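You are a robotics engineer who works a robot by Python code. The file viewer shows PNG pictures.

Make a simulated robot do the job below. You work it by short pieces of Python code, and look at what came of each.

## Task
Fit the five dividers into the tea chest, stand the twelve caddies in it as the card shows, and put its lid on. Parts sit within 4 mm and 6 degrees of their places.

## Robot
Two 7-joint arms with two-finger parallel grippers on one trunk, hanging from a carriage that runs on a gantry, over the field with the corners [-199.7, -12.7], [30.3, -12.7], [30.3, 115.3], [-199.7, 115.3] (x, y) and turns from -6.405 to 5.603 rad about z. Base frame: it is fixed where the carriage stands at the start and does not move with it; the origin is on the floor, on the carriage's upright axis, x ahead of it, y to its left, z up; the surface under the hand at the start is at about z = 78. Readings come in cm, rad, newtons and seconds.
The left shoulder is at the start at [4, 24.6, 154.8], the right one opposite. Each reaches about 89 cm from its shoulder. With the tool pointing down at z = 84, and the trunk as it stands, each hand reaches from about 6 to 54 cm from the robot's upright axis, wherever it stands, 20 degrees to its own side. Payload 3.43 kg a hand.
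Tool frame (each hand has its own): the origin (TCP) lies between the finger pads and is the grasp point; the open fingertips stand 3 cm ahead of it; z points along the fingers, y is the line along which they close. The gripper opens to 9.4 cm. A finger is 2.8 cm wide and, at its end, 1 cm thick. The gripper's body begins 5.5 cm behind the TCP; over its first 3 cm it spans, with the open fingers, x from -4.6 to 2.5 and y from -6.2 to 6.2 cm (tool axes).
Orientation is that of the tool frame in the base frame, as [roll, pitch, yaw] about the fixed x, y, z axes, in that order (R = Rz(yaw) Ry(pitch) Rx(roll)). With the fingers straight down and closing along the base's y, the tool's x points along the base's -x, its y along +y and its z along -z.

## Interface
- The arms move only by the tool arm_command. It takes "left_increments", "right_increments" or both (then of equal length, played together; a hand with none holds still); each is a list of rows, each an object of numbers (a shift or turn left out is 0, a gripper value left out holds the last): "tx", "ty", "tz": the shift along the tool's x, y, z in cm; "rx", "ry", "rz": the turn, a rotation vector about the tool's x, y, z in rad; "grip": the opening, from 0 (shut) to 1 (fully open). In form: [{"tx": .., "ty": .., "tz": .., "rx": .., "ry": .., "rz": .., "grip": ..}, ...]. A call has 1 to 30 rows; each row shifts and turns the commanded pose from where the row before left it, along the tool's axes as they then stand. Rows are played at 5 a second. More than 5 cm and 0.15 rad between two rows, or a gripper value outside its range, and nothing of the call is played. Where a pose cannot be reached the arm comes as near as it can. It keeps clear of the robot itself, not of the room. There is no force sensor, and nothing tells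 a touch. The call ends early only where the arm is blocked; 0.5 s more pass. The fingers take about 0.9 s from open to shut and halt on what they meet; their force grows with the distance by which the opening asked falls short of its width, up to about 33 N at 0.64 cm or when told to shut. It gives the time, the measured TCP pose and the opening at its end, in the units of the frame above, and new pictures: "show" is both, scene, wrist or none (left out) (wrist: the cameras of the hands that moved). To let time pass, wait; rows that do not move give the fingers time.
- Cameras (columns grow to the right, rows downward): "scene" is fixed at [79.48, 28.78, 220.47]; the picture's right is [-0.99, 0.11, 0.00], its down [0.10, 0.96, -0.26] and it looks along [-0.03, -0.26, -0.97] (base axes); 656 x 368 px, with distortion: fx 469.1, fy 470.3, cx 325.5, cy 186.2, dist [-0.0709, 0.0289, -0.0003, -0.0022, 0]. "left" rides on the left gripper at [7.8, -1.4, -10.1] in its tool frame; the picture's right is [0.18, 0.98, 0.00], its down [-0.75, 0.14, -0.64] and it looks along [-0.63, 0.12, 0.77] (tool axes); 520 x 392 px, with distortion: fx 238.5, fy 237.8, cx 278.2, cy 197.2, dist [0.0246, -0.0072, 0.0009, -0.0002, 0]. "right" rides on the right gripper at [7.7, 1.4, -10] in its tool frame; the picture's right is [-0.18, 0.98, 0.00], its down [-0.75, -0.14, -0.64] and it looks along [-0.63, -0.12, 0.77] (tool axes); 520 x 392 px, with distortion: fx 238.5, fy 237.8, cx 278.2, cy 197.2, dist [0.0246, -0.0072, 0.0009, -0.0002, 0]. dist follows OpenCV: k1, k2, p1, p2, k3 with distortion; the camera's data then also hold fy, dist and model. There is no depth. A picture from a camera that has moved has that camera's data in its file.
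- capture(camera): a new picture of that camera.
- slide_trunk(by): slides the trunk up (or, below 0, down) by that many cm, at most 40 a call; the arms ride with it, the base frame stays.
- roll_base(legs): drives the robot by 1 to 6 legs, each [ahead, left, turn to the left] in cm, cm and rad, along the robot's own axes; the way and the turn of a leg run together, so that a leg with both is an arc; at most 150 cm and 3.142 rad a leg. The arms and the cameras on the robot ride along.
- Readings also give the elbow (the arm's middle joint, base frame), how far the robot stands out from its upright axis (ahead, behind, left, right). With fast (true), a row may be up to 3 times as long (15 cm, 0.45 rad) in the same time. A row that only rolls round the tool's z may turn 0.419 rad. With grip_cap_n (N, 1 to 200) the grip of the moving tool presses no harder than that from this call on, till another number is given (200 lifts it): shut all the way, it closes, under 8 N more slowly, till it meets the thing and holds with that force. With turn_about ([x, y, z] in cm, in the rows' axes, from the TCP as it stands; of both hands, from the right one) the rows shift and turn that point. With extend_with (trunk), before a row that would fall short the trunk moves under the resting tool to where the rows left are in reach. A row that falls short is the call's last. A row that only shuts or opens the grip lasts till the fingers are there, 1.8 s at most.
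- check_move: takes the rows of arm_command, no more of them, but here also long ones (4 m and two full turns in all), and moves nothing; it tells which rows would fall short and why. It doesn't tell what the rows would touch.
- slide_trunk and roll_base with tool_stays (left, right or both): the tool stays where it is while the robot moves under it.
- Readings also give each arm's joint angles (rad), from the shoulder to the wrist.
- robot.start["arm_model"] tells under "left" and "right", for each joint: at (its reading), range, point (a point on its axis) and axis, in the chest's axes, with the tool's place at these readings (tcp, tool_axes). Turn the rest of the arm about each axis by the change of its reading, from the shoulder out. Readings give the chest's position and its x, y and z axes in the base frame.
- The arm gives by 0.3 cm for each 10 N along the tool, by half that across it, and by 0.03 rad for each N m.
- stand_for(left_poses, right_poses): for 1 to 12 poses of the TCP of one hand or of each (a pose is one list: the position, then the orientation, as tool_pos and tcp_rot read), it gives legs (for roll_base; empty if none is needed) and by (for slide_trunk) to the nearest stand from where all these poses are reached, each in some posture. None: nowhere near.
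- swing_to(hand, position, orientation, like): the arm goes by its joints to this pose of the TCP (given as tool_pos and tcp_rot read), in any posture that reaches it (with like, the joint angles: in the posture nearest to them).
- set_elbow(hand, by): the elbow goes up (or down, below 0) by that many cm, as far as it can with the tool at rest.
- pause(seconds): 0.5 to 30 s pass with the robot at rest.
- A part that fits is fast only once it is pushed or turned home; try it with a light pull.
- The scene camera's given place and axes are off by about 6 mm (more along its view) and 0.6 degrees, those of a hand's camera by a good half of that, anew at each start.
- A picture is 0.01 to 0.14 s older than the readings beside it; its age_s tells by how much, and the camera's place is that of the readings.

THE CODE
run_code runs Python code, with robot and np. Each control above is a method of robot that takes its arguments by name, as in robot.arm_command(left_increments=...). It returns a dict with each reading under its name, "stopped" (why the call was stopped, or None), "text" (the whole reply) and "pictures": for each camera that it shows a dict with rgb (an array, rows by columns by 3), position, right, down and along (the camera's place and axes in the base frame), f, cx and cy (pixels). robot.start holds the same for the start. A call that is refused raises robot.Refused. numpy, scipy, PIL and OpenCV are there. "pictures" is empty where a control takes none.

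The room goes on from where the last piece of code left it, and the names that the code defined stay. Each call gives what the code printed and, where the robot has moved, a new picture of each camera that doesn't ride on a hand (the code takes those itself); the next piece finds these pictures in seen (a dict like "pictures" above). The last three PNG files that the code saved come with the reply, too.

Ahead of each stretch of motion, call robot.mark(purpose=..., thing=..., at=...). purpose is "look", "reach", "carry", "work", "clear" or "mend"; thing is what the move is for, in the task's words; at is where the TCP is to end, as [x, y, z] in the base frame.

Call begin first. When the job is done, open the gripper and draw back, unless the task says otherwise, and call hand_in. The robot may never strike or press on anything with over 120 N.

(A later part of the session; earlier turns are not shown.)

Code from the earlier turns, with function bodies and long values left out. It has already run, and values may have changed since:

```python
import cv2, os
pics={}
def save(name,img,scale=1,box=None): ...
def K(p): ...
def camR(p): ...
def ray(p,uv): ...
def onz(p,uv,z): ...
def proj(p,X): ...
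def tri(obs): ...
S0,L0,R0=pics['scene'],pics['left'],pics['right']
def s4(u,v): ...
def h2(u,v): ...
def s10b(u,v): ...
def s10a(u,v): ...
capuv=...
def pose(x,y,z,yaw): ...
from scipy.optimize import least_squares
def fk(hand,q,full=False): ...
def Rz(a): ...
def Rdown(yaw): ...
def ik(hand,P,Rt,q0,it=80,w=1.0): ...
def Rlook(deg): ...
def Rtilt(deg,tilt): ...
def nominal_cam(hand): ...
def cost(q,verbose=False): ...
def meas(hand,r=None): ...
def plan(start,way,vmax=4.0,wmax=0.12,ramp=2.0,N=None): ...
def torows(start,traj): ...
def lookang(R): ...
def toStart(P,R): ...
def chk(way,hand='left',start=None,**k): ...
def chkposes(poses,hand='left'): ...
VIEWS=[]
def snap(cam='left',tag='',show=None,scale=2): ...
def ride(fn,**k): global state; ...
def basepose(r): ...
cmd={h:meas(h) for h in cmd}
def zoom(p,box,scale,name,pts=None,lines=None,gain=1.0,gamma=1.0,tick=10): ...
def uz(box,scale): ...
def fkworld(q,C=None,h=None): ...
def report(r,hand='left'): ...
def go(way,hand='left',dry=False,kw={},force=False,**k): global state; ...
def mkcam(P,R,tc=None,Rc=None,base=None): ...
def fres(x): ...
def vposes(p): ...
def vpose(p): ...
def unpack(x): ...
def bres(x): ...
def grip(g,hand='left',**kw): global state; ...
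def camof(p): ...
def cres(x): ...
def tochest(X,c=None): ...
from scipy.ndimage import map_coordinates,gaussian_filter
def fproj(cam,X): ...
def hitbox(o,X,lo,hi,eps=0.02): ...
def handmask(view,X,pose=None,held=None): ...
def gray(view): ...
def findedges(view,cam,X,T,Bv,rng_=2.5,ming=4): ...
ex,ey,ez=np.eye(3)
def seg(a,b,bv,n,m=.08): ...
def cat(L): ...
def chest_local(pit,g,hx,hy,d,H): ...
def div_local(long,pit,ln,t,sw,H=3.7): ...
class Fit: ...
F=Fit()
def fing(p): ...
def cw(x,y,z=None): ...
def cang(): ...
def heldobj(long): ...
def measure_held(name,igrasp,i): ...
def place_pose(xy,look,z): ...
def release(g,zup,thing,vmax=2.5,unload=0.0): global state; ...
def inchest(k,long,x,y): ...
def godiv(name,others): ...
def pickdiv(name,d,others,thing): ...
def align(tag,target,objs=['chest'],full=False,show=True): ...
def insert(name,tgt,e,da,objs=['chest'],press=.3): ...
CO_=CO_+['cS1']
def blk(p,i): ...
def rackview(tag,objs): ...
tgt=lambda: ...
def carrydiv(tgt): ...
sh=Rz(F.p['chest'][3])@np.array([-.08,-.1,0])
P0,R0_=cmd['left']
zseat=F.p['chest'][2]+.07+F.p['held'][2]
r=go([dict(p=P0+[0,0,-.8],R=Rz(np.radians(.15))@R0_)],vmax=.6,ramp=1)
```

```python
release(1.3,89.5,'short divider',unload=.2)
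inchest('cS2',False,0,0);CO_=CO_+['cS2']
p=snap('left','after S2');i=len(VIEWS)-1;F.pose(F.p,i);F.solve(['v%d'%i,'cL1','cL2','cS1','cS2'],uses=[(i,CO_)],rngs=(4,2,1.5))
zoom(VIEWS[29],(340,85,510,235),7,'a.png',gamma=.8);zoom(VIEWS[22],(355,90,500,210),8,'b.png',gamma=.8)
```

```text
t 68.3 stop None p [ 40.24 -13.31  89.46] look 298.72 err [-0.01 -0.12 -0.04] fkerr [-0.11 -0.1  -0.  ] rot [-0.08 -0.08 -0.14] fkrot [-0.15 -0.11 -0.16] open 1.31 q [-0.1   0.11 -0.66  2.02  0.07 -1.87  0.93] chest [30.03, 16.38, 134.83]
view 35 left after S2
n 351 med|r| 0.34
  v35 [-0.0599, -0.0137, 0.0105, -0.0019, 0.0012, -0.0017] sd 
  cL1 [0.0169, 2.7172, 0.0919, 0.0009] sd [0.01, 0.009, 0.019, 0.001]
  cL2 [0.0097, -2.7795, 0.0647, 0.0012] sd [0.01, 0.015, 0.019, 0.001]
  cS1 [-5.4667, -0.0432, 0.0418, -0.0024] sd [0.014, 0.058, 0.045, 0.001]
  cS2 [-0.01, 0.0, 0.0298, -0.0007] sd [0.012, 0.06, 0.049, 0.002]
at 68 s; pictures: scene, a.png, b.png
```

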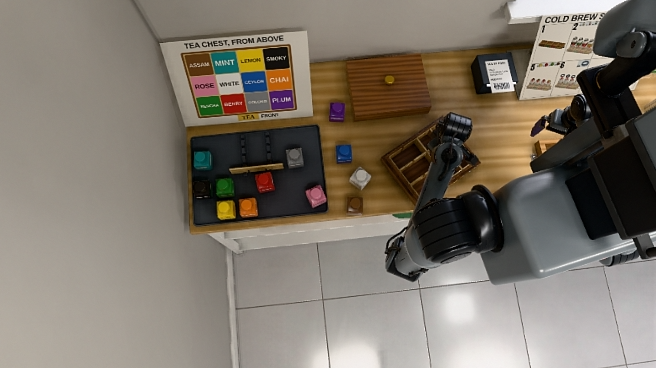

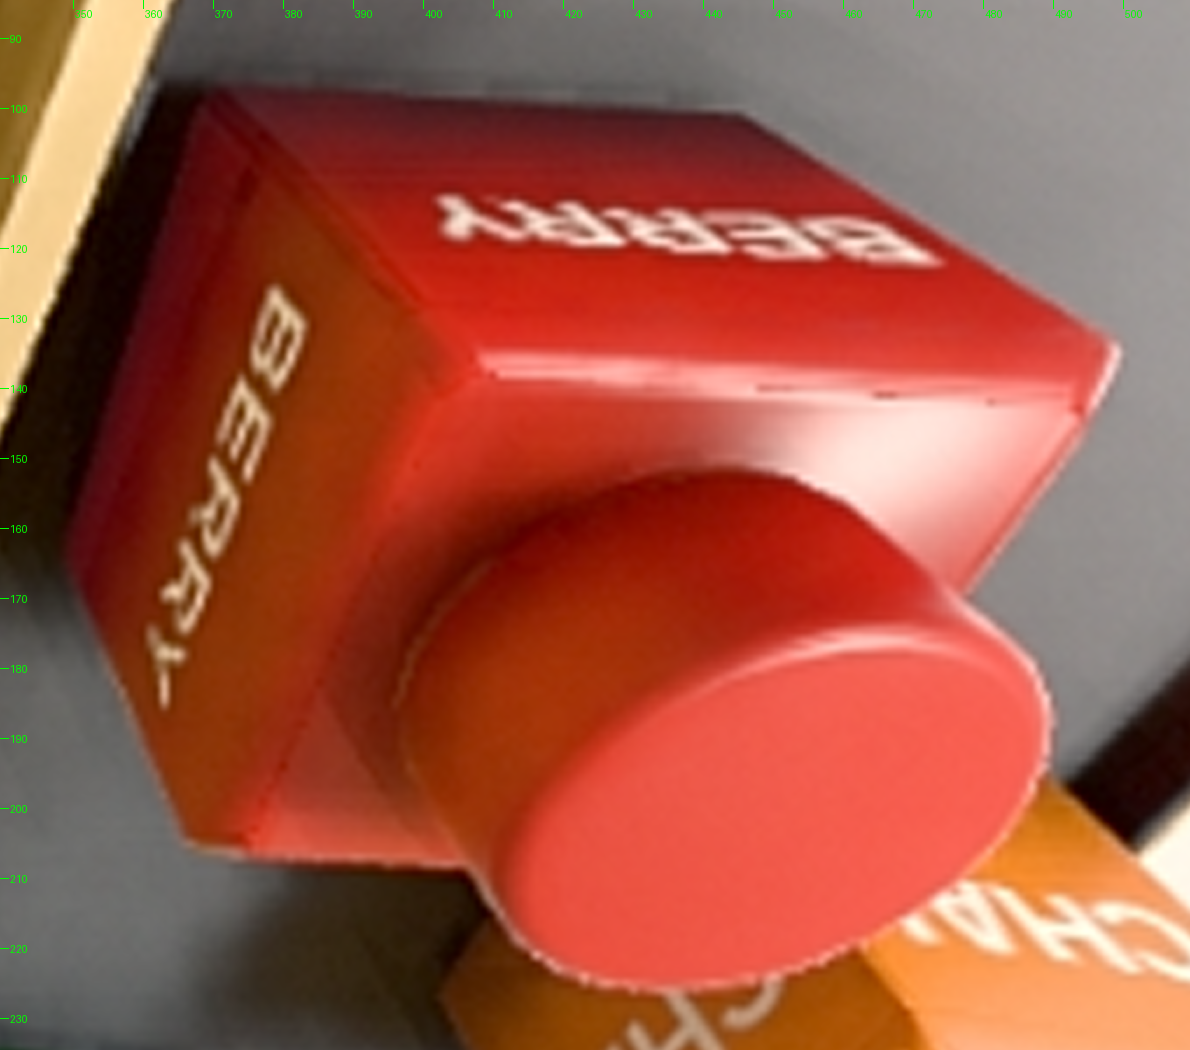

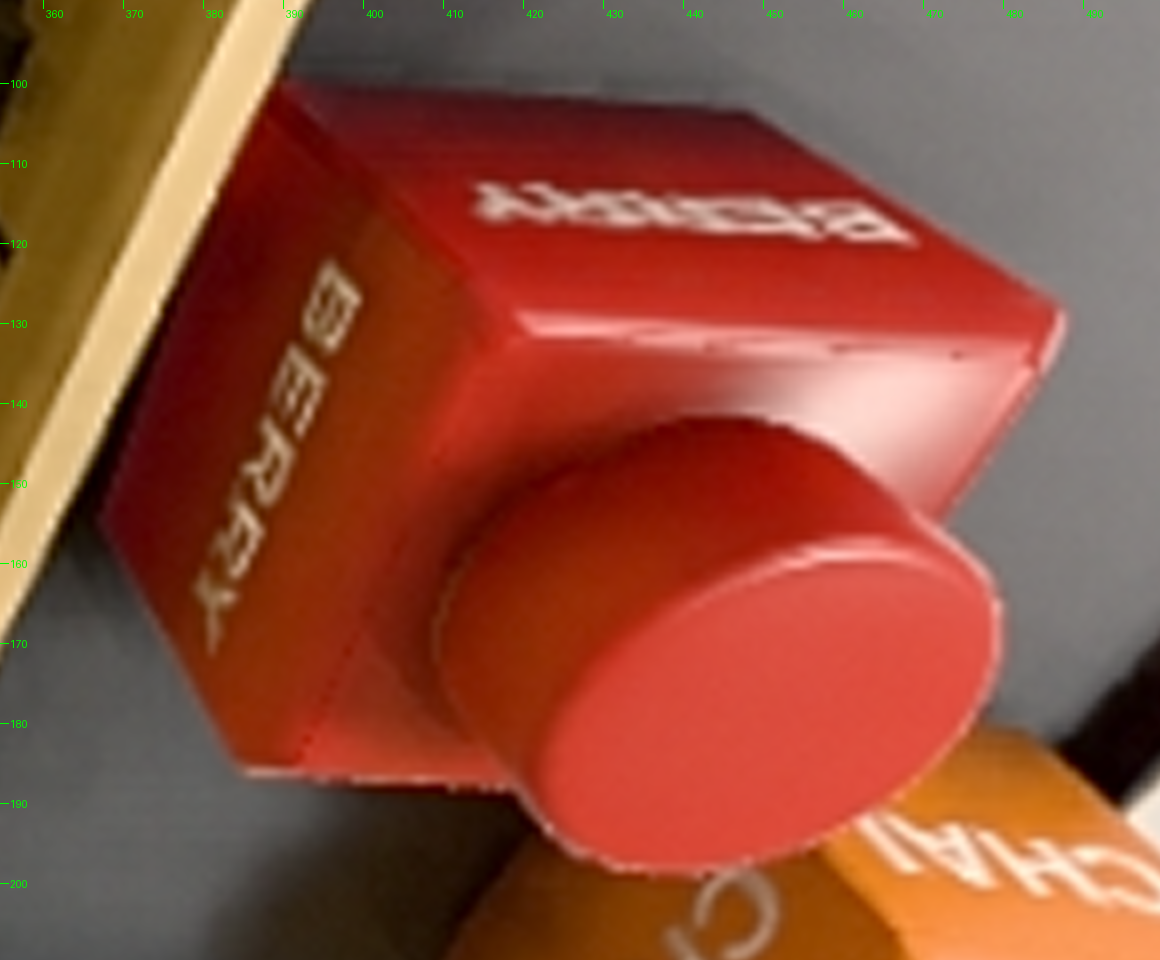

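```python
def lab(view):
    if 'lab' not in view:
        L=cv2.cvtColor(((view['rgb']/255.)**.8).astype(np.float32),cv2.COLOR_RGB2Lab);view['lab']=[gaussian_filter(L[...,k].astype(float)*w,s_) for k,w,s_ in((0,1.6,.5),(1,1.6,.6),(2,1.6,.6))]
    return view['lab']
def findedges_col(view,cam,X,T,Bv,rng_=2.5,ming=5):
    uv=fproj(cam,X);t=fproj(cam,X+.01*T)-uv;t/=np.linalg.norm(t,axis=1,keepdims=True)+1e-12;n=np.c_[-t[:,1],t[:,0]]
    b=fproj(cam,X+.01*Bv)-uv;n*=np.sign((b*n).sum(1))[:,None]
    s=np.arange(-rng_-.75,rng_+.76,.125);d=0
    for g in lab(view):
        prof=0
        for k in(-.8,0,.8):
            q=uv[:,None,:]+s[None,:,None]*n[:,None,:]+k*t[:,None,:];prof=prof+map_coordinates(g,[q[...,1],q[...,0]],order=1,mode='nearest')/3
        d=d+(prof[:,12:]-prof[:,:-12])**2
    d=np.sqrt(d);ss=s[6:-6];j=(d*np.exp(-ss**2/(2*(1.2*rng_)**2))).argmax(1)
    for _ in range(4):
        I=np.arange(len(j));jl=np.clip(j-1,0,len(ss)-1);jr=np.clip(j+1,0,len(ss)-1)
        j=np.where(d[I,jl]>d[I,j],jl,np.where(d[I,jr]>d[I,j],jr,j))
    st=d[np.arange(len(j)),j];ok=(j>0)&(j<len(ss)-1)&(st>ming)
    return ok,uv+ss[j][:,None]*n,n,st
DIRS=[ex,ey,-ex,-ey]
def caddy_local(dim,o):
    """origin: middle of the base; o: camera in that frame; Bv points into the caddy, 0 where the edge is no outline"""
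    a,hb,c,rc,ht=dim;L=[]
    fs=[n@o>a for n in DIRS];fc=[(n+ez)@(o-n*a-ez*hb)>0 for n in DIRS];mid=ez*hb/2
    for k in range(4):
        n=DIRS[k];t=DIRS[(k+1)%4]
        L.append(seg(n*a-t*a,n*a+t*a,(ez-n)*fs[k],8,.15))
        L.append(seg(n*a-t*a+ez*hb,n*a+t*a+ez*hb,(-ez-n)*(fs[k]!=fc[k]),8,.15))
        L.append(seg((n-t)*(a-c)+ez*(hb+c),(n+t)*(a-c)+ez*(hb+c),(-ez-n)*(not fc[k]),8,.1))
        L.append(seg((n+t)*(a-.03),(n+t)*(a-.03)+ez*hb,-(n+t)*(fs[k]!=fs[(k+1)%4]),8,.12))
    th_=np.linspace(0,2*np.pi,40,endpoint=False);N=np.c_[np.cos(th_),np.sin(th_),0*th_];X=N*rc+ez*ht
    back=((o-X)*N).sum(1)<-.05*np.linalg.norm(o-X,axis=1)
    L.append((X-.04*(N+ez),np.c_[-N[:,1],N[:,0],0*th_],(-N-ez)*back[:,None]))
    Xb=N*rc+ez*(hb+c);L.append((Xb,np.c_[-N[:,1],N[:,0],0*th_],(ez-N)*((((o-Xb)*N).sum(1)>.1*np.linalg.norm(o-Xb,axis=1))[:,None])))
    dd=max(np.hypot(o[0],o[1]),rc*1.01);a0=np.arctan2(o[1],o[0])
    for s_ in(-1,1):
        an=a0+s_*np.arccos(rc/dd);n=np.array([np.cos(an),np.sin(an),0]);L.append(seg(n*rc+ez*(hb+c),n*rc+ez*ht,-n*(dd>2*rc),4,.2))
    k=rc*.924;k2=rc*.383
    boxes=[((-a+.05,-a+.05,0),(a-.05,a-.05,hb)),((-a+c,-a+c,hb),(a-c,a-c,hb+c)),((-k,-k2,hb),(k,k2,ht-.05)),((-k2,-k,hb),(k2,k,ht-.05)),((-rc*.7,-rc*.7,hb),(rc*.7,rc*.7,ht-.05))]
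    return cat(L),boxes
def match(s,rng_=2.5,uses=None):
    s.M=[]
    for i,objs in (uses or s.uses):
        cam=s.cam(s.p,i);W={o.lstrip('-'):s.world(s.p,o.lstrip('-'),i) for o in objs}
        for o in objs:
            if o[0]=='-': continue
            X,T,Bv=W[o][:3];hid=handmask(VIEWS[i],X,s.pose(s.p,i),held=[((0,0,0),(0,0,0))] if o.startswith('h') else None)|(np.abs(Bv).sum(1)==0)
            for o2 in W:
                boxes,c,R=W[o2][3:]
                for bx in boxes: hid|=hitbox((cam['position']-c)@R,(X-c)@R,*bx,eps=.02 if o2==o or o not in COL else -.12)
            idx=np.where(~hid)[0]
            if len(idx)==0: continue
            ok,uv,n,st=(findedges_col if o in COL else findedges)(VIEWS[i],cam,X[idx],T[idx],Bv[idx],rng_)
            s.M.append((i,o,idx[ok],uv[ok]+(n[ok]*-s.p['bias'][0] if o in COL else 0),n[ok],np.minimum(1,st[ok]/18)*(.7 if o in COL else 1)))
def res(s,p,free):
    r=[(p[k]-s.prior[k][0])/s.prior[k][1] for k in free if k in s.prior];cams={};W={}
    for i,o,idx,uv,n,w in s.M:
        if i not in cams: cams[i]=s.cam(p,i)
        key=(o,i if (o.startswith('h') or o in COL) else None)
        if key not in W: W[key]=s.world(p,o,i)[0]
        r.append((((fproj(cams[i],W[key][idx])-uv)*n).sum(1)-p['bias'][0])*w/.4)
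    if 'he' in free:
        for f in s.extra: r.append(f(p))
    return np.concatenate(r)
Fit.match=match;Fit.res=res;COL=set()
F.add('kdim',[2.2,3.9,.25,1.5,5.9],[.2,.4,.1,.2,.4])
def addcaddy(k,x,y,z,yaw,sd=(.7,.7,.05,.2)):
    F.add(k,[x,y,z,yaw],sd);COL.add(k)
    def f(p,i):
        R=Rz(p[k][3]);c=p[k][:3];return (*caddy_local(p['kdim'],(F.cam(p,i)['position']-c)@R),c,R)
    F.objs[k]=f
a=uz((340,85),7);b=uz((355,90),8);c29,c22=F.cam(F.p,29),F.cam(F.p,22)
for n,pa,pb in[('bot near right',(745,114),(748,112)),('shoulder near right',(1118,343),(1064,308)),('shoulder far left',(187,843),(238,768)),('bot far left',(66,550),(99,517)),('cap',(775,812),(768,712))]:
    print(n,*tri([(c29,a(*pa)),(c22,b(*pb))]))
```

```text
bot near right [ 89.74 -12.19  82.05] [0.01, 0.01]
shoulder near right [ 90.3  -10.11  83.46] [0.0, 0.0]
shoulder far left [ 95.53 -13.75  83.12] [0.0, 0.0]
bot far left [ 95.64 -13.6   78.45] [0.01, 0.01]
cap [ 93.08 -11.42  85.02] [0.01, 0.01]
at 68 s; pictures: none, as the robot has not moved
```

```python
addcaddy('berry',93.1,-11.7,78.8,-.12,sd=(.7,.7,.3,.2))
def manres(x):
    cx,cy,z0,yaw,a_,hb,ht=x;R=Rz(yaw);c=np.array([cx,cy,z0]);r=[]
    for X,pa,pb in[((-a_,a_,0),(745,114),(748,112)),((-a_,a_,hb),(1118,343),(1064,308)),((a_,-a_,hb),(187,843),(238,768)),((a_,-a_,0),(66,550),(99,517)),((0,0,ht),(780,805),(771,707)),((-a_,-a_,0),(208,88),(280,84))]:
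        W=(R@np.array(X)+c)[None];r+=[fproj(c29,W)[0]-a(*pa),fproj(c22,W)[0]-b(*pb)]
    return np.concatenate(r)
s=least_squares(manres,[93.1,-11.7,78.8,-.12,2.2,4,6]);print(s.x,s.fun)
F.p['berry']=s.x[:4].copy();F.p['kdim']=np.array([s.x[4],s.x[5],.25,1.5,s.x[6]])
F.solve(['berry','kdim'],uses=[(22,['berry','-S3','-S2']),(29,['berry','-S3']),(28,['berry','-S3']),(8,['berry','-S3']),(5,['berry','-S3']),(7,['berry','-S3'])],rngs=(5,3,2))
F.show(29,'a.png',(340,85,510,235),6);F.show(28,'b.png',(320,80,460,200),7);F.show(5,'c.png',(300,55,370,120),12)
```

```text
[ 92.86 -11.85  78.98   0.12   2.25   4.28   6.42] [ 0.66  0.24  0.24 -0.09  0.21 -0.01  0.35  0.1   0.86 -0.81  0.94 -0.86  0.25  0.17  0.87  0.11 -1.57  1.6  -0.69  0.26  0.66 -0.91 -2.22 -0.49]
n 434 med|r| 0.44
  berry [93.0764, -11.5605, 78.4854, 0.1229] sd [0.012, 0.018, 0.04, 0.004]
  kdim [2.3673, 4.5571, 0.3527, 1.5797, 6.7341] sd [0.005, 0.029, 0.023, 0.007, 0.029]
at 68 s; pictures: a.png, b.png, c.png
```

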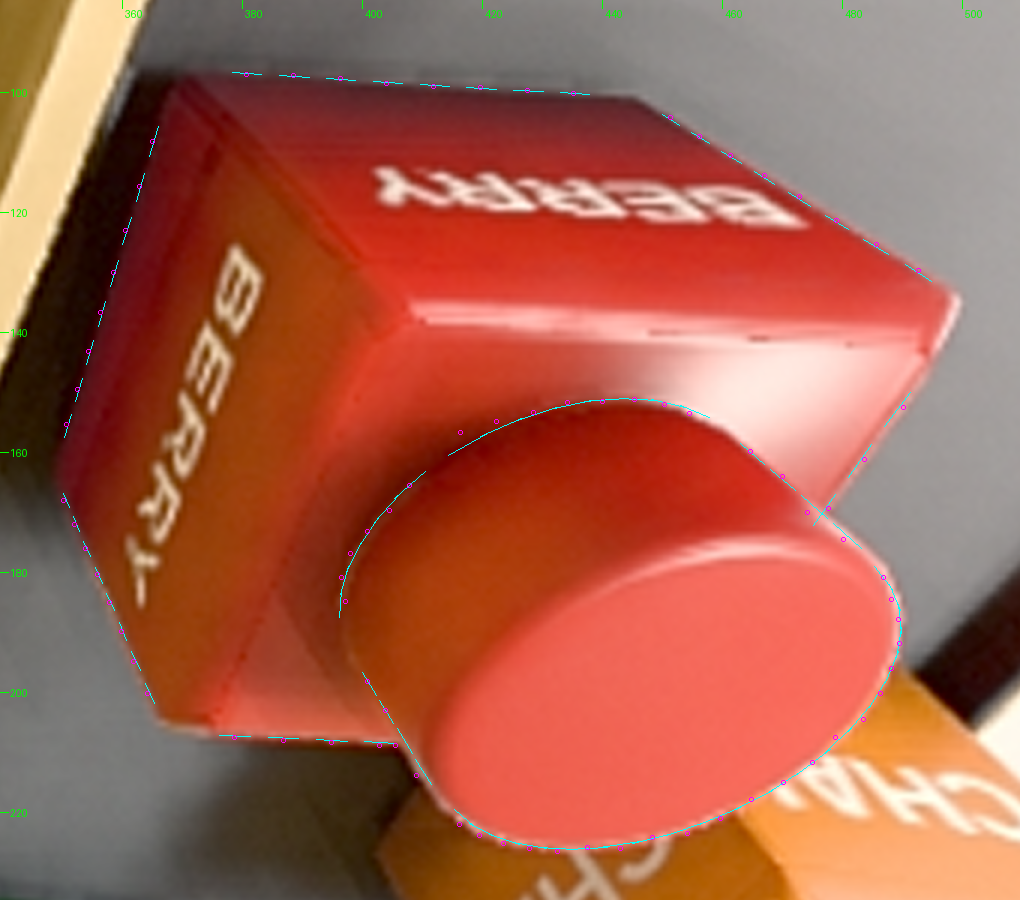

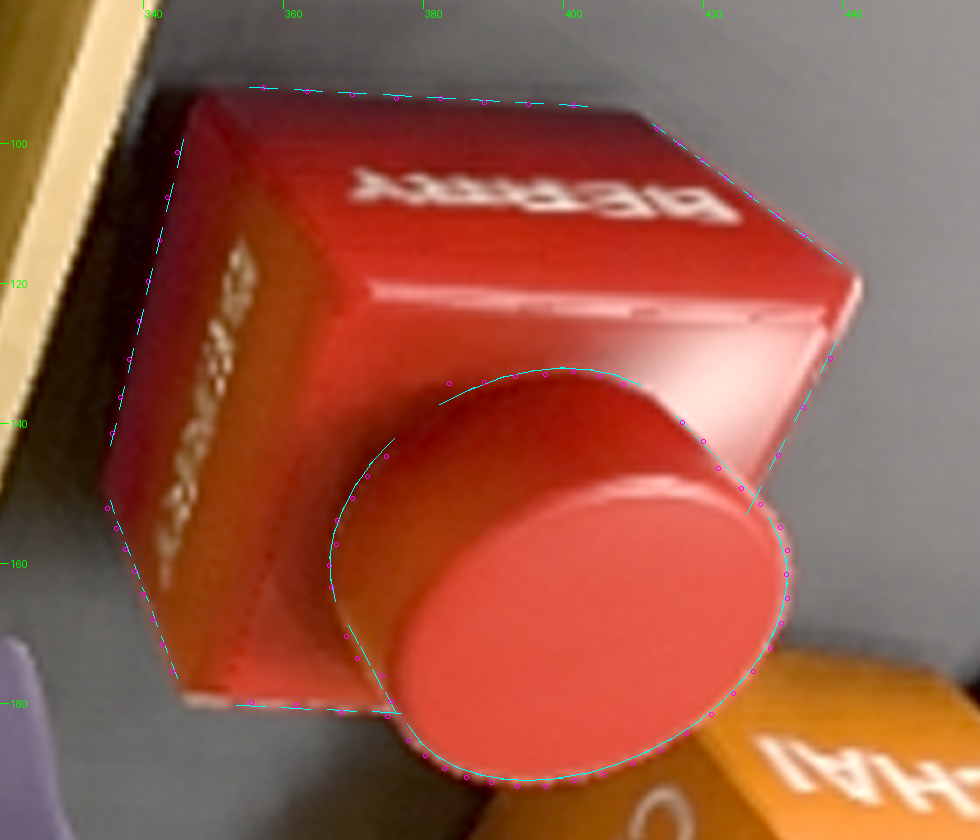

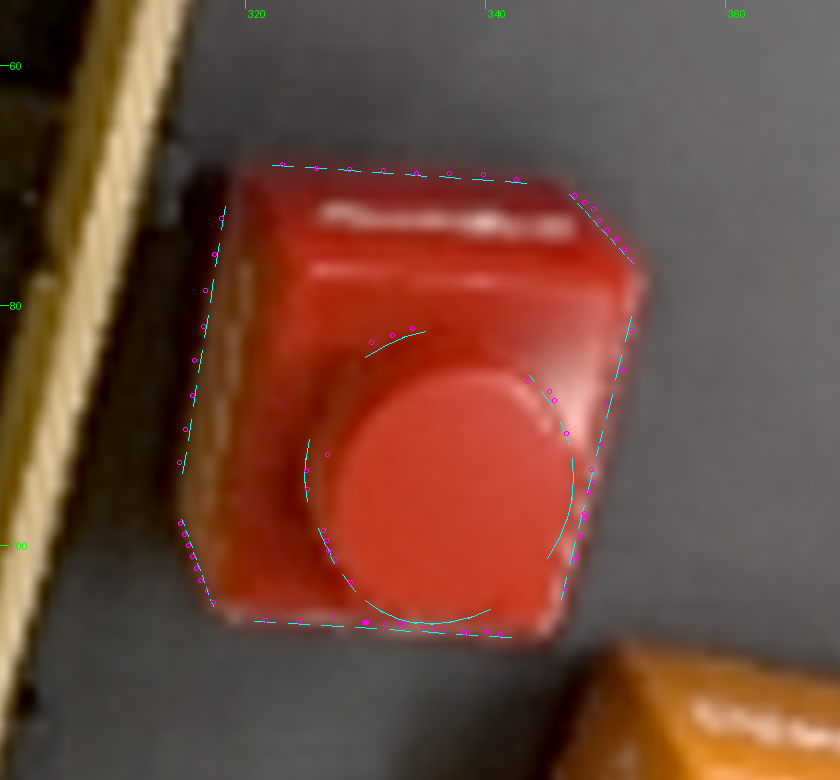

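```python
xy=F.p['S3'][:2];robot.mark(purpose='reach',thing='short divider',at=[xy[0],xy[1],83.8])
go([dict(p=np.r_[xy[0]-1.2,xy[1],90.3],R=Rlook(0.1),r=2.5),dict(p=np.r_[xy[0]-1.0,xy[1],87.5],v=2)],vmax=4.8)
def rackview(tag,objs):
    p=snap('left',tag);i=len(VIEWS)-1;F.pose(F.p,i)
    for k in objs: F.prior[k]=(F.p[k].copy(),np.array([.02,.03,.003]))
    F.solve(['v%d'%i]+objs,uses=[(i,objs+['blk','berry'])],verbose=False,rngs=(4,2,1.5));Pv,Rv=F.pose(F.p,i)
    print('dv',F.p['v%d'%i][:3],'pose-cmd',Pv-cmd['left'][0],'look %.2f'%lookang(Rv),{k:np.round(F.p[k],3).tolist() for k in objs});F.show(i,'b.png',(0,0,520,280),2.6);return i,Pv-cmd['left'][0]
i,d=rackview('above S3',['S3'])
```

```text
t 71.6 stop None p [ 94.26 -16.43  87.37] look 0.09 err [ 0.01 -0.07 -0.13] fkerr [ 0.05 -0.07  0.02] rot [ 0.09  0.   -0.01] fkrot [ 0.01 -0.01 -0.05] open 1.31 q [ 0.29  0.26  0.57  1.33  0.34 -1.72  0.44] chest [30.03, 16.38, 134.83]
view 36 left above S3
dv [-0.1   0.11  0.14] pose-cmd [-0.08  0.02  0.05] look 359.98 {'S3': [95.209, -16.399, 0.001]}
at 72 s; pictures: scene, b.png
```

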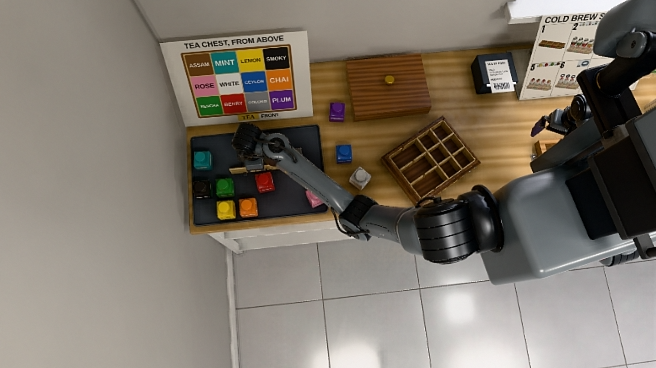

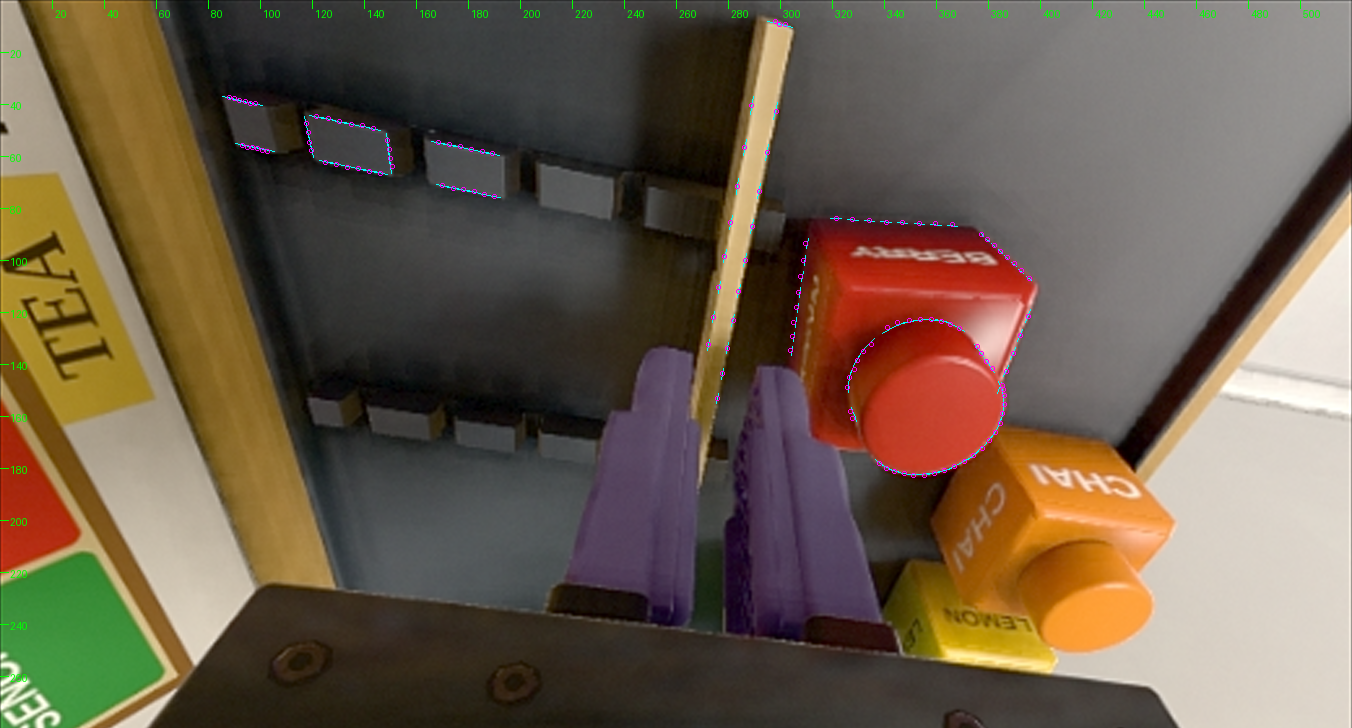

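```python
P=np.r_[F.p['S3'][:2]+[0,0.02],83.85]
go([dict(p=P+[0,0,2.4],R=Rlook(0.1),r=.7),dict(p=P)],vmax=1.5,ramp=1.5);r=grip(0)
assert 0.3<r['left_opening']<0.6
ig,_=rackview('S3 gripped',['S3'])
h=measure_held('S3',ig,ig);F.prior['held'][1][3]=.001
tgt=lambda:cw(F.p['pit'][0],-.02)
BIAS=np.array([0.0,-.2,0])
P,R=place_pose(tgt(),cang()-90,F.p['chest'][2]+F.p['held'][2]+3.85+.75);P0=cmd['left'][0];P=P-BIAS
way=[dict(p=P0+[0,0,2],R=cmd['left'][1],v=2,r=0),dict(p=np.r_[P0[:2],91.8],R=cmd['left'][1],r=2.5),dict(p=np.r_[P[:2],91.8],R=R,r=2),dict(p=P,v=1.6)]
robot.mark(purpose='carry',thing='short divider',at=[P[0],P[1],84.1])
go(way,vmax=4.5)
e,da=align('S3 hover',tgt,CO_)
```

```text
t 72.9 stop None p [ 95.06 -16.5   83.74] look 359.97 err [-0.15 -0.12 -0.11] fkerr [-0.09 -0.19 -0.14] rot [ 0.09  0.   -0.13] fkrot [-0.03 -0.08 -0.11] open 1.31 q [ 0.33  0.25  0.61  1.19  0.32 -1.59  0.43] chest [30.03, 16.38, 134.83]
t 73.7 stop None p [ 95.06 -16.46  83.76] look 359.97 err [-0.15 -0.08 -0.09] fkerr [-0.13 -0.09 -0.18] rot [ 0.09  0.   -0.13] fkrot [ 0.09  0.01 -0.11] open 0.41 q [ 0.32  0.25  0.61  1.19  0.32 -1.6   0.43] chest [30.03, 16.39, 134.83]
view 37 left S3 gripped
dv [-0.06  0.01  0.03] pose-cmd [-0.21 -0.08 -0.11] look 359.88 {'S3': [95.209, -16.44, 0.001]}
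from grasp [-0.21  0.02  1.11]
n 19 med|r| 0.25
  held [-0.2114, 0.0112, 1.1019, -0.0017, 0.0001] sd [0.15, 0.017, 0.03, 0.003, 0.002]
t 77.7 stop None p [ 45.09 -10.43  88.66] look 298.72 err [0.02 0.08 0.09] fkerr [-0.07  0.11  0.15] rot [0.08 0.21 0.05] fkrot [0.19 0.3  0.04] open 0.41 q [-0.26  0.14 -0.5   2.12  0.01 -1.83  0.84] chest [30.08, 16.38, 134.89]
view 38 left S3 hover
dv [-0.01 -0.08  0.03 -0.    0.   -0.  ] pose-cmd [-0.04  0.01  0.1 ] | bottom mid in chest axes [0.008, 0.218, 0.859] yaw err deg -0.13 tilt [-0.39 -0.05] held [-0.211, -0.022, 1.094, -0.0, 0.0]
at 78 s; pictures: scene, b.png, a.png
```

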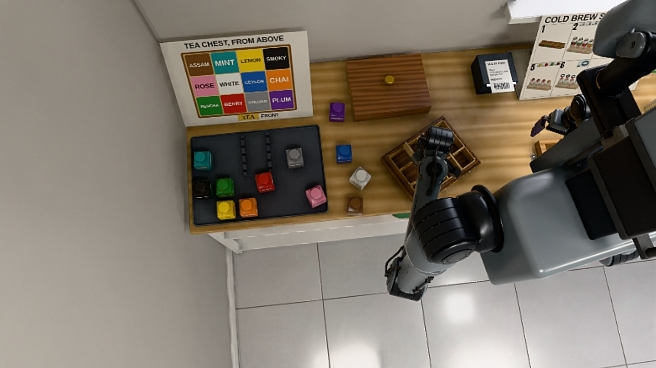

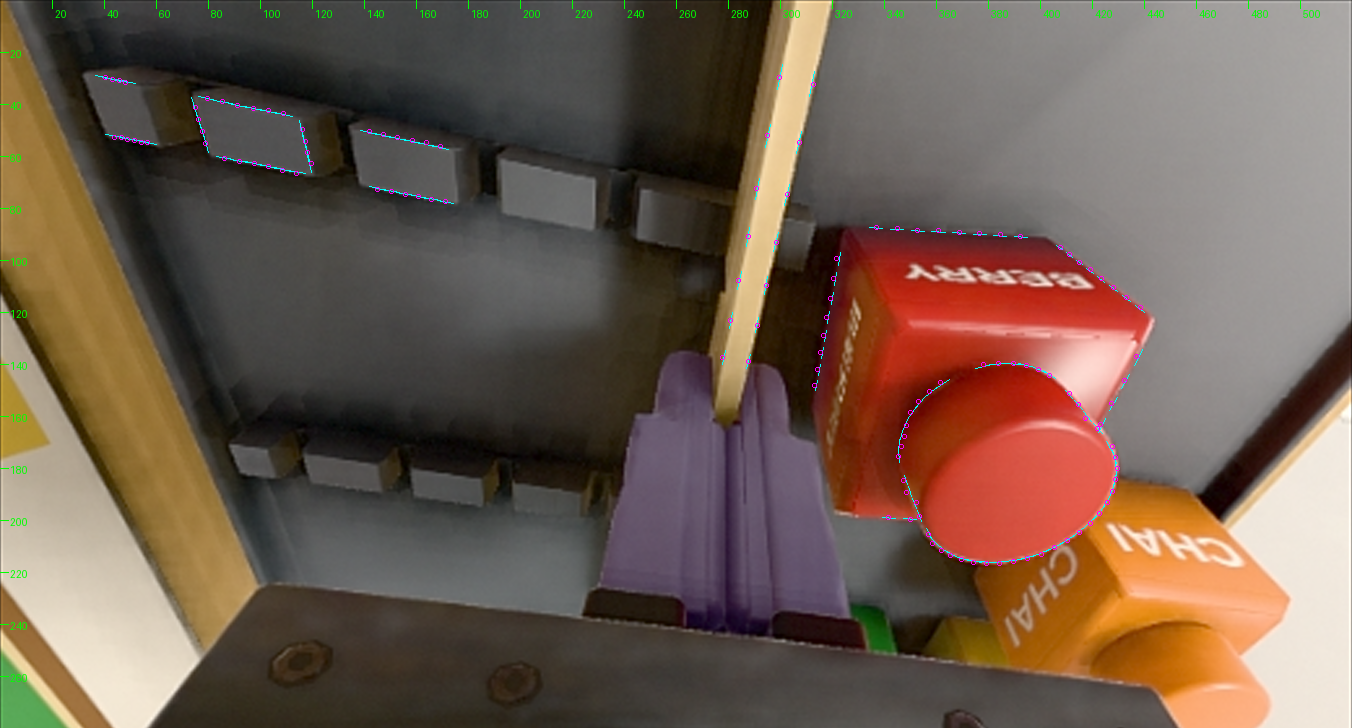

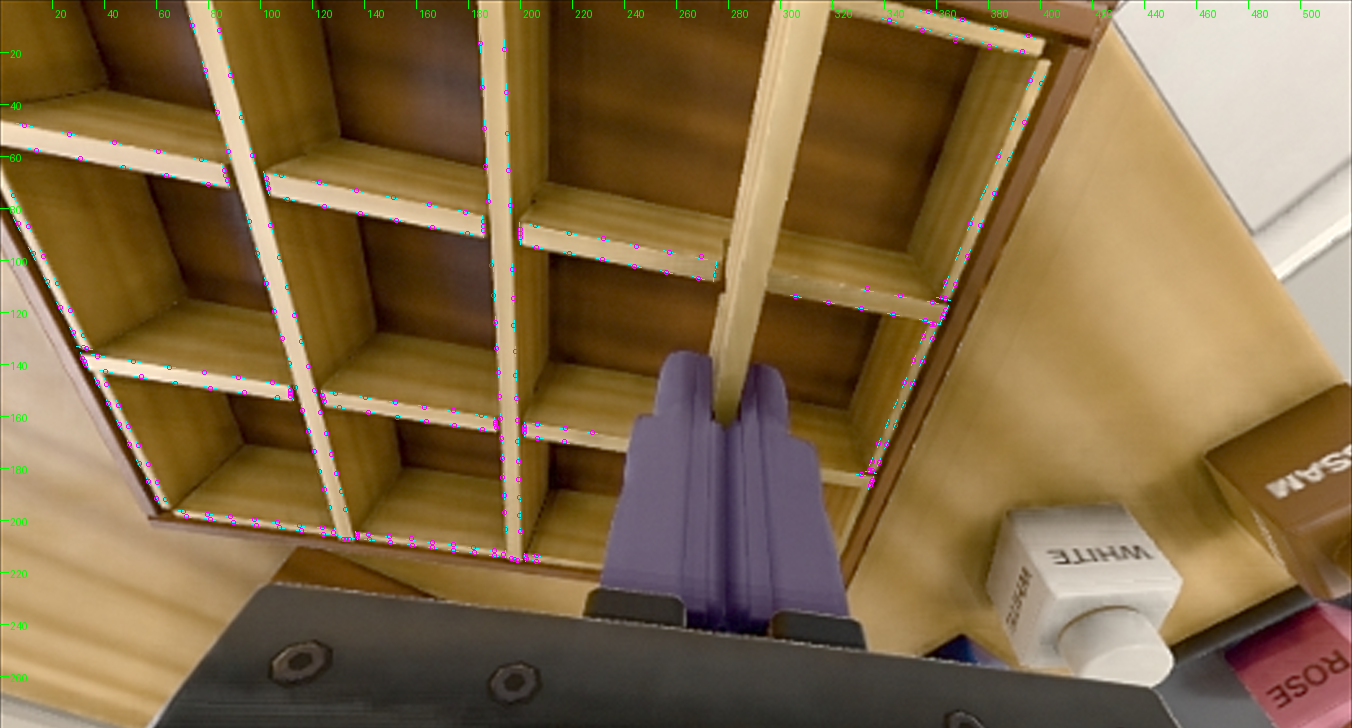

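```python
P0,R0_=cmd['left']
go([dict(p=P0-e*.85+[0,0,-.55],R=Rz(-np.radians(da*.7))@R0_)],vmax=.35,ramp=1)
e,da=align('S3 at rim',tgt,CO_)
if np.abs(e).max()<.13:
    ok=insert('S3',tgt,e*.7,da*.5,CO_);print(ok)
```

```text
t 78.6 stop None p [ 45.33 -10.63  88.1 ] look 298.72 err [0.18 0.05 0.08] fkerr [0.14 0.03 0.26] rot [ 0.08  0.21 -0.04] fkrot [-0.04  0.28 -0.11] open 0.41 q [-0.26  0.14 -0.49  2.11  0.01 -1.81  0.83] chest [30.09, 16.37, 134.89]
view 39 left S3 at rim
dv [-0.06  0.04  0.02 -0.    0.   -0.  ] pose-cmd [0.08 0.03 0.17] | bottom mid in chest axes [0.111, -0.016, 0.376] yaw err deg -0.15 tilt [-0.41 -0.07] held [-0.211, -0.021, 1.094, -0.0, 0.0]
t 79.4 stop None p [ 45.2  -10.61  87.34] look 298.72 err [0.12 0.09 0.11] fkerr [0.18 0.01 0.18] rot [ 0.08  0.21 -0.11] fkrot [ 0.    0.16 -0.1 ] open 0.41 q [-0.26  0.14 -0.5   2.09  0.01 -1.79  0.83] chest [30.08, 16.39, 134.89]
view 40 left S3 entered
dv [-0.05 -0.07 -0.02 -0.    0.   -0.  ] pose-cmd [0.09 0.01 0.11] | bottom mid in chest axes [0.037, -0.027, -0.466] yaw err deg -0.16 tilt [-0.35 -0.03] held [-0.211, -0.022, 1.093, -0.0, 0.0]
held change [-0.0, -0.001, -0.001, 0.0, 0.0] dz 0.11380586541081072
t 80.8 stop None p [ 45.15 -10.63  83.95] look 298.60 err [0.1  0.07 0.22] fkerr [ 0.11 -0.04  0.31] rot [ 0.02  0.31 -0.23] fkrot [-0.1   0.22 -0.15] open 0.41 q [-0.27  0.15 -0.5   2.    0.01 -1.7   0.83] chest [30.08, 16.41, 134.9]
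view 41 left S3 seated
dv [-0.04 -0.04 -0.   -0.    0.    0.  ] pose-cmd [ 0.07 -0.    0.21] | bottom mid in chest axes [-0.008, -0.004, -3.871] yaw err deg -0.06 tilt [-0.34 -0.04] held [-0.211, -0.011, 1.1, -0.0, 0.0]
held change [0.0, 0.009, 0.005, -0.0, -0.0] above seat -0.08593227011394333
True
at 81 s; pictures: scene, a.png
```

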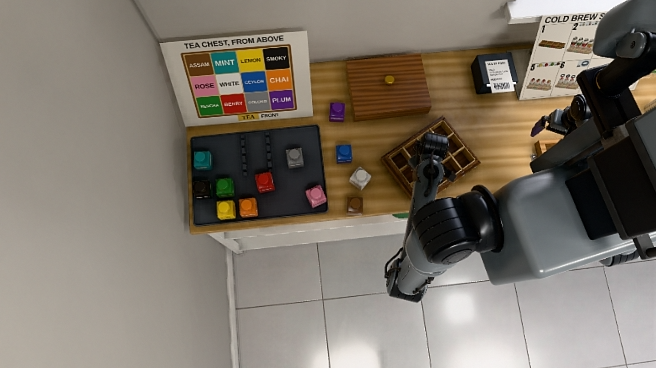

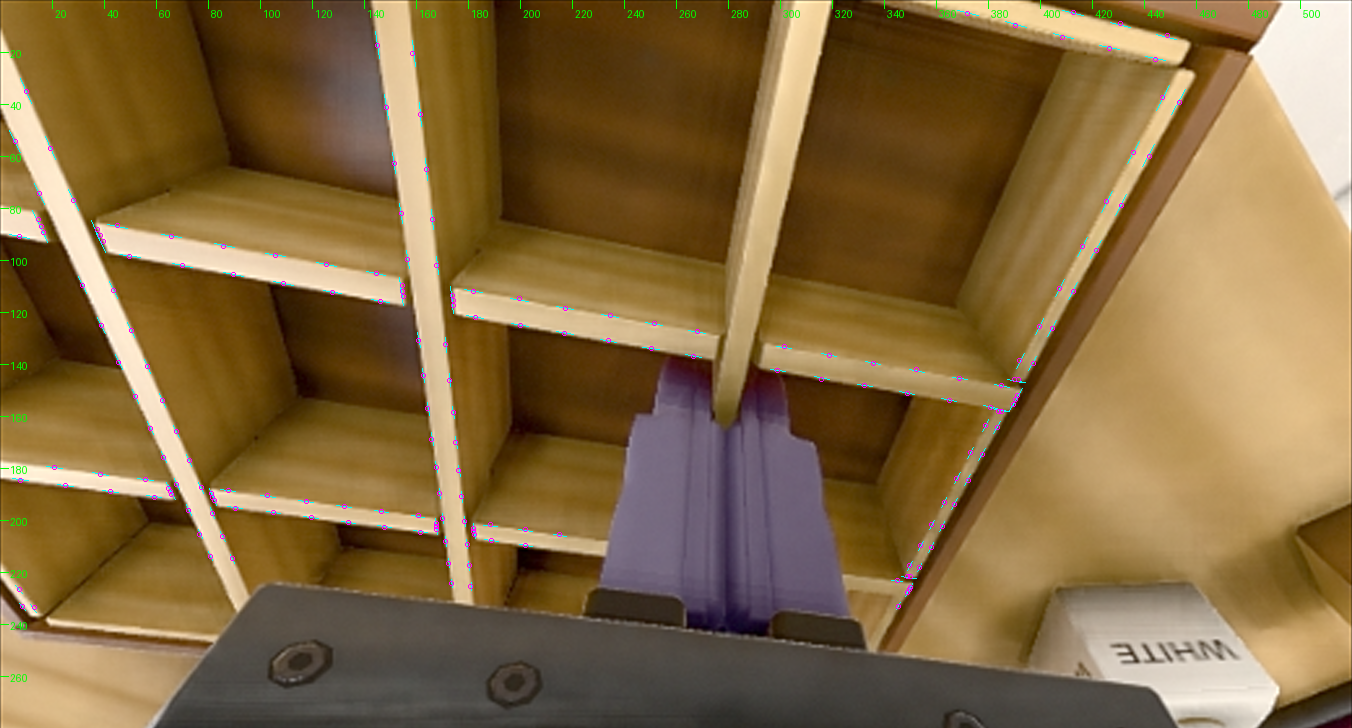

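```python
avg=dict(VIEWS[0]);avg['rgb']=np.mean([VIEWS[0]['rgb'],VIEWS[4]['rgb'],pics['scene']['rgb'],robot.start['pictures']['scene']['rgb']],0).astype(np.uint8)
zoom(avg,(375,108,490,215),10,'a.png',gamma=.7);zoom(avg,(155,25,320,130),8,'b.png');zoom(VIEWS[2],(340,0,520,80),7,'c.png',gamma=.7)
```

```text
at 81 s; pictures: a.png, b.png, c.png
```

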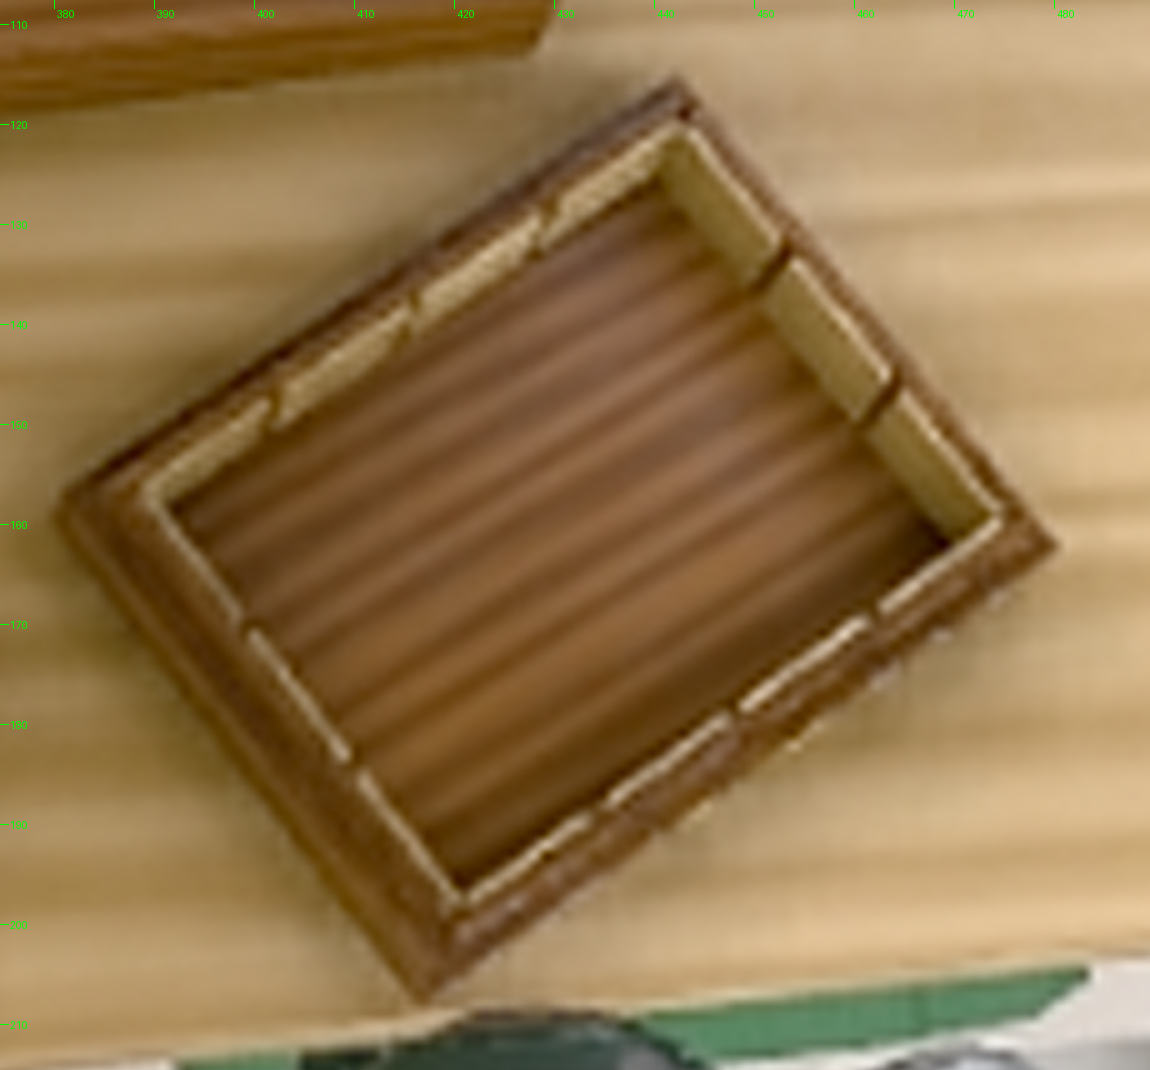

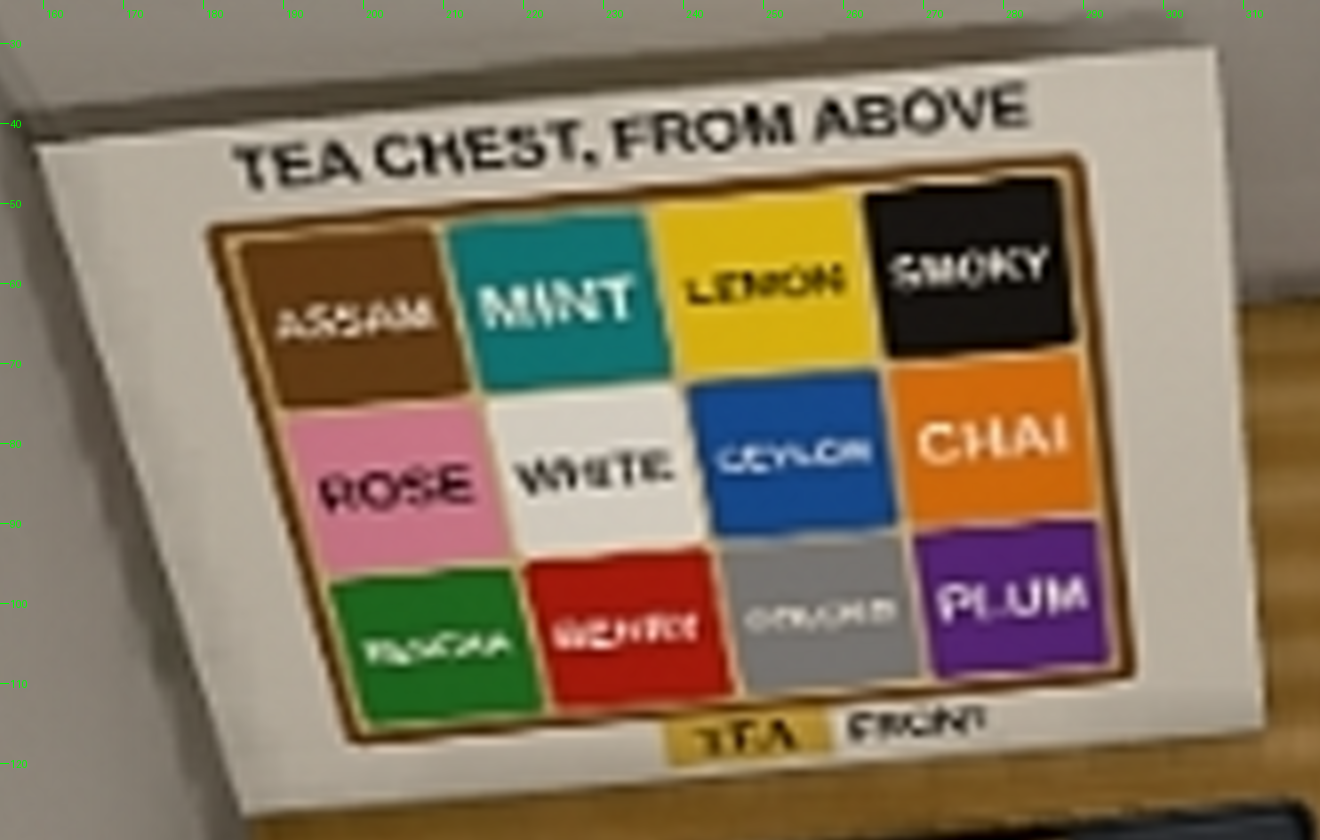

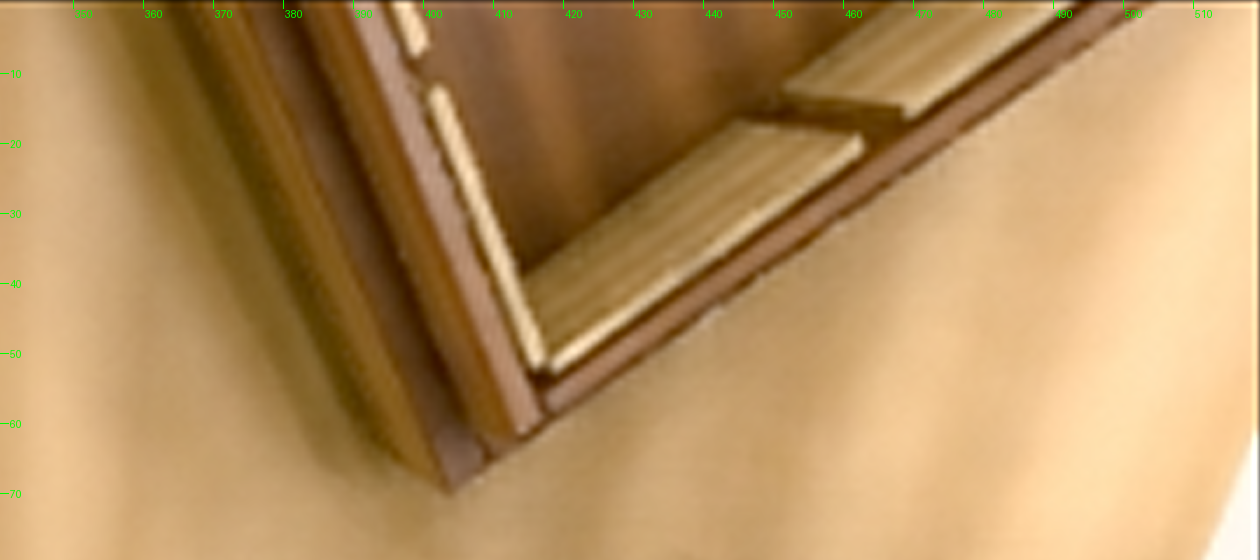

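```python
off=F.p['berry'][:2]-onz(S0,capuv['berry'],85.2)[:2];print(off)
yaw0=dict(mint=-4,smoky=-3,sencha=-2,lemon=-2,chai=-1,oolong=3,rose=18,plum=-7,ceylon=-4,white=44,assam=-7)
TRAY={'mint','smoky','sencha','lemon','chai','oolong','rose','berry'}
for k,y in yaw0.items():
    z=78.49 if k in TRAY else 78.15
    xy=onz(S0,capuv[k],z+6.73)[:2]+off;addcaddy(k,xy[0],xy[1],z,np.radians(y),sd=(.7,.7,.12,.2))
KS=list(capuv)
def near(k,i,rad=13): return ['-'+o for o in KS if o!=k and np.linalg.norm(F.p[o][:2]-F.p[k][:2])<rad]
for i in(1,):
    VIEWS[i]['pose']=(vposes(VIEWS[i])[0][0]/2+VIEWS[i]['meas'][0]/2,VIEWS[i]['meas'][1]);F.pose(F.p,i)
vv=dict(chai=[5,28,36,37],sencha=[5,7],lemon=[5,36],mint=[5],smoky=[5],oolong=[5,7,1],white=[1,30,38],assam=[1,38],ceylon=[1])
for k,v in vv.items():
    F.solve([k],uses=[(i,[k]+near(k,i)) for i in v],rngs=(5,3,2),verbose=False);print(k,F.p[k][:3],'%.1f'%np.degrees(F.p[k][3]),'from',F.prior[k][0][:2],sum(len(m[2]) for m in F.M))
def overlay(i,ks,name,box=(0,0,520,280),scale=2.6):
    cam=F.cam(F.p,i);lines=[]
    for k in ks:
        X,T,Bv=F.world(F.p,k,i)[:3];m=np.abs(Bv).sum(1)>0
        lines+=[[a_,b_] for a_,b_ in zip(fproj(cam,X[m]-.15*T[m]),fproj(cam,X[m]+.15*T[m]))]
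    zoom(VIEWS[i],box,scale,name,lines=lines,gamma=.7,tick=20)
overlay(1,['white','assam','ceylon','oolong','rose'],'a.png',(0,30,200,210),6);overlay(5,['mint','smoky','sencha','lemon','chai','oolong'],'b.png',(230,0,400,210),5)
```

```text
[-0.95  0.25]
chai [98.68 -4.15 78.49] 0.5 from [98.56 -4.11] 279
sencha [105.49 -11.08  78.4 ] -1.8 from [105.38 -11.08] 119
lemon [105.38  -4.19  78.55] 1.7 from [105.42  -4.07] 38
mint [111.79 -20.65  78.51] -6.2 from [111.82 -20.64] 77
smoky [112.03 -11.2   78.5 ] 2.1 from [112.27 -11.15] 60
oolong [ 83.1  -18.44  78.48] 2.9 from [ 83.1  -18.38] 120
white [ 63.55 -10.    78.02] 44.5 from [ 63.66 -10.02] 212
assam [66.35 -1.49 78.01] -8.1 from [66.46 -1.46] 87
ceylon [ 67.83 -18.65  77.84] -2.9 from [ 67.95 -18.23] 79
at 81 s; pictures: a.png, b.png
```

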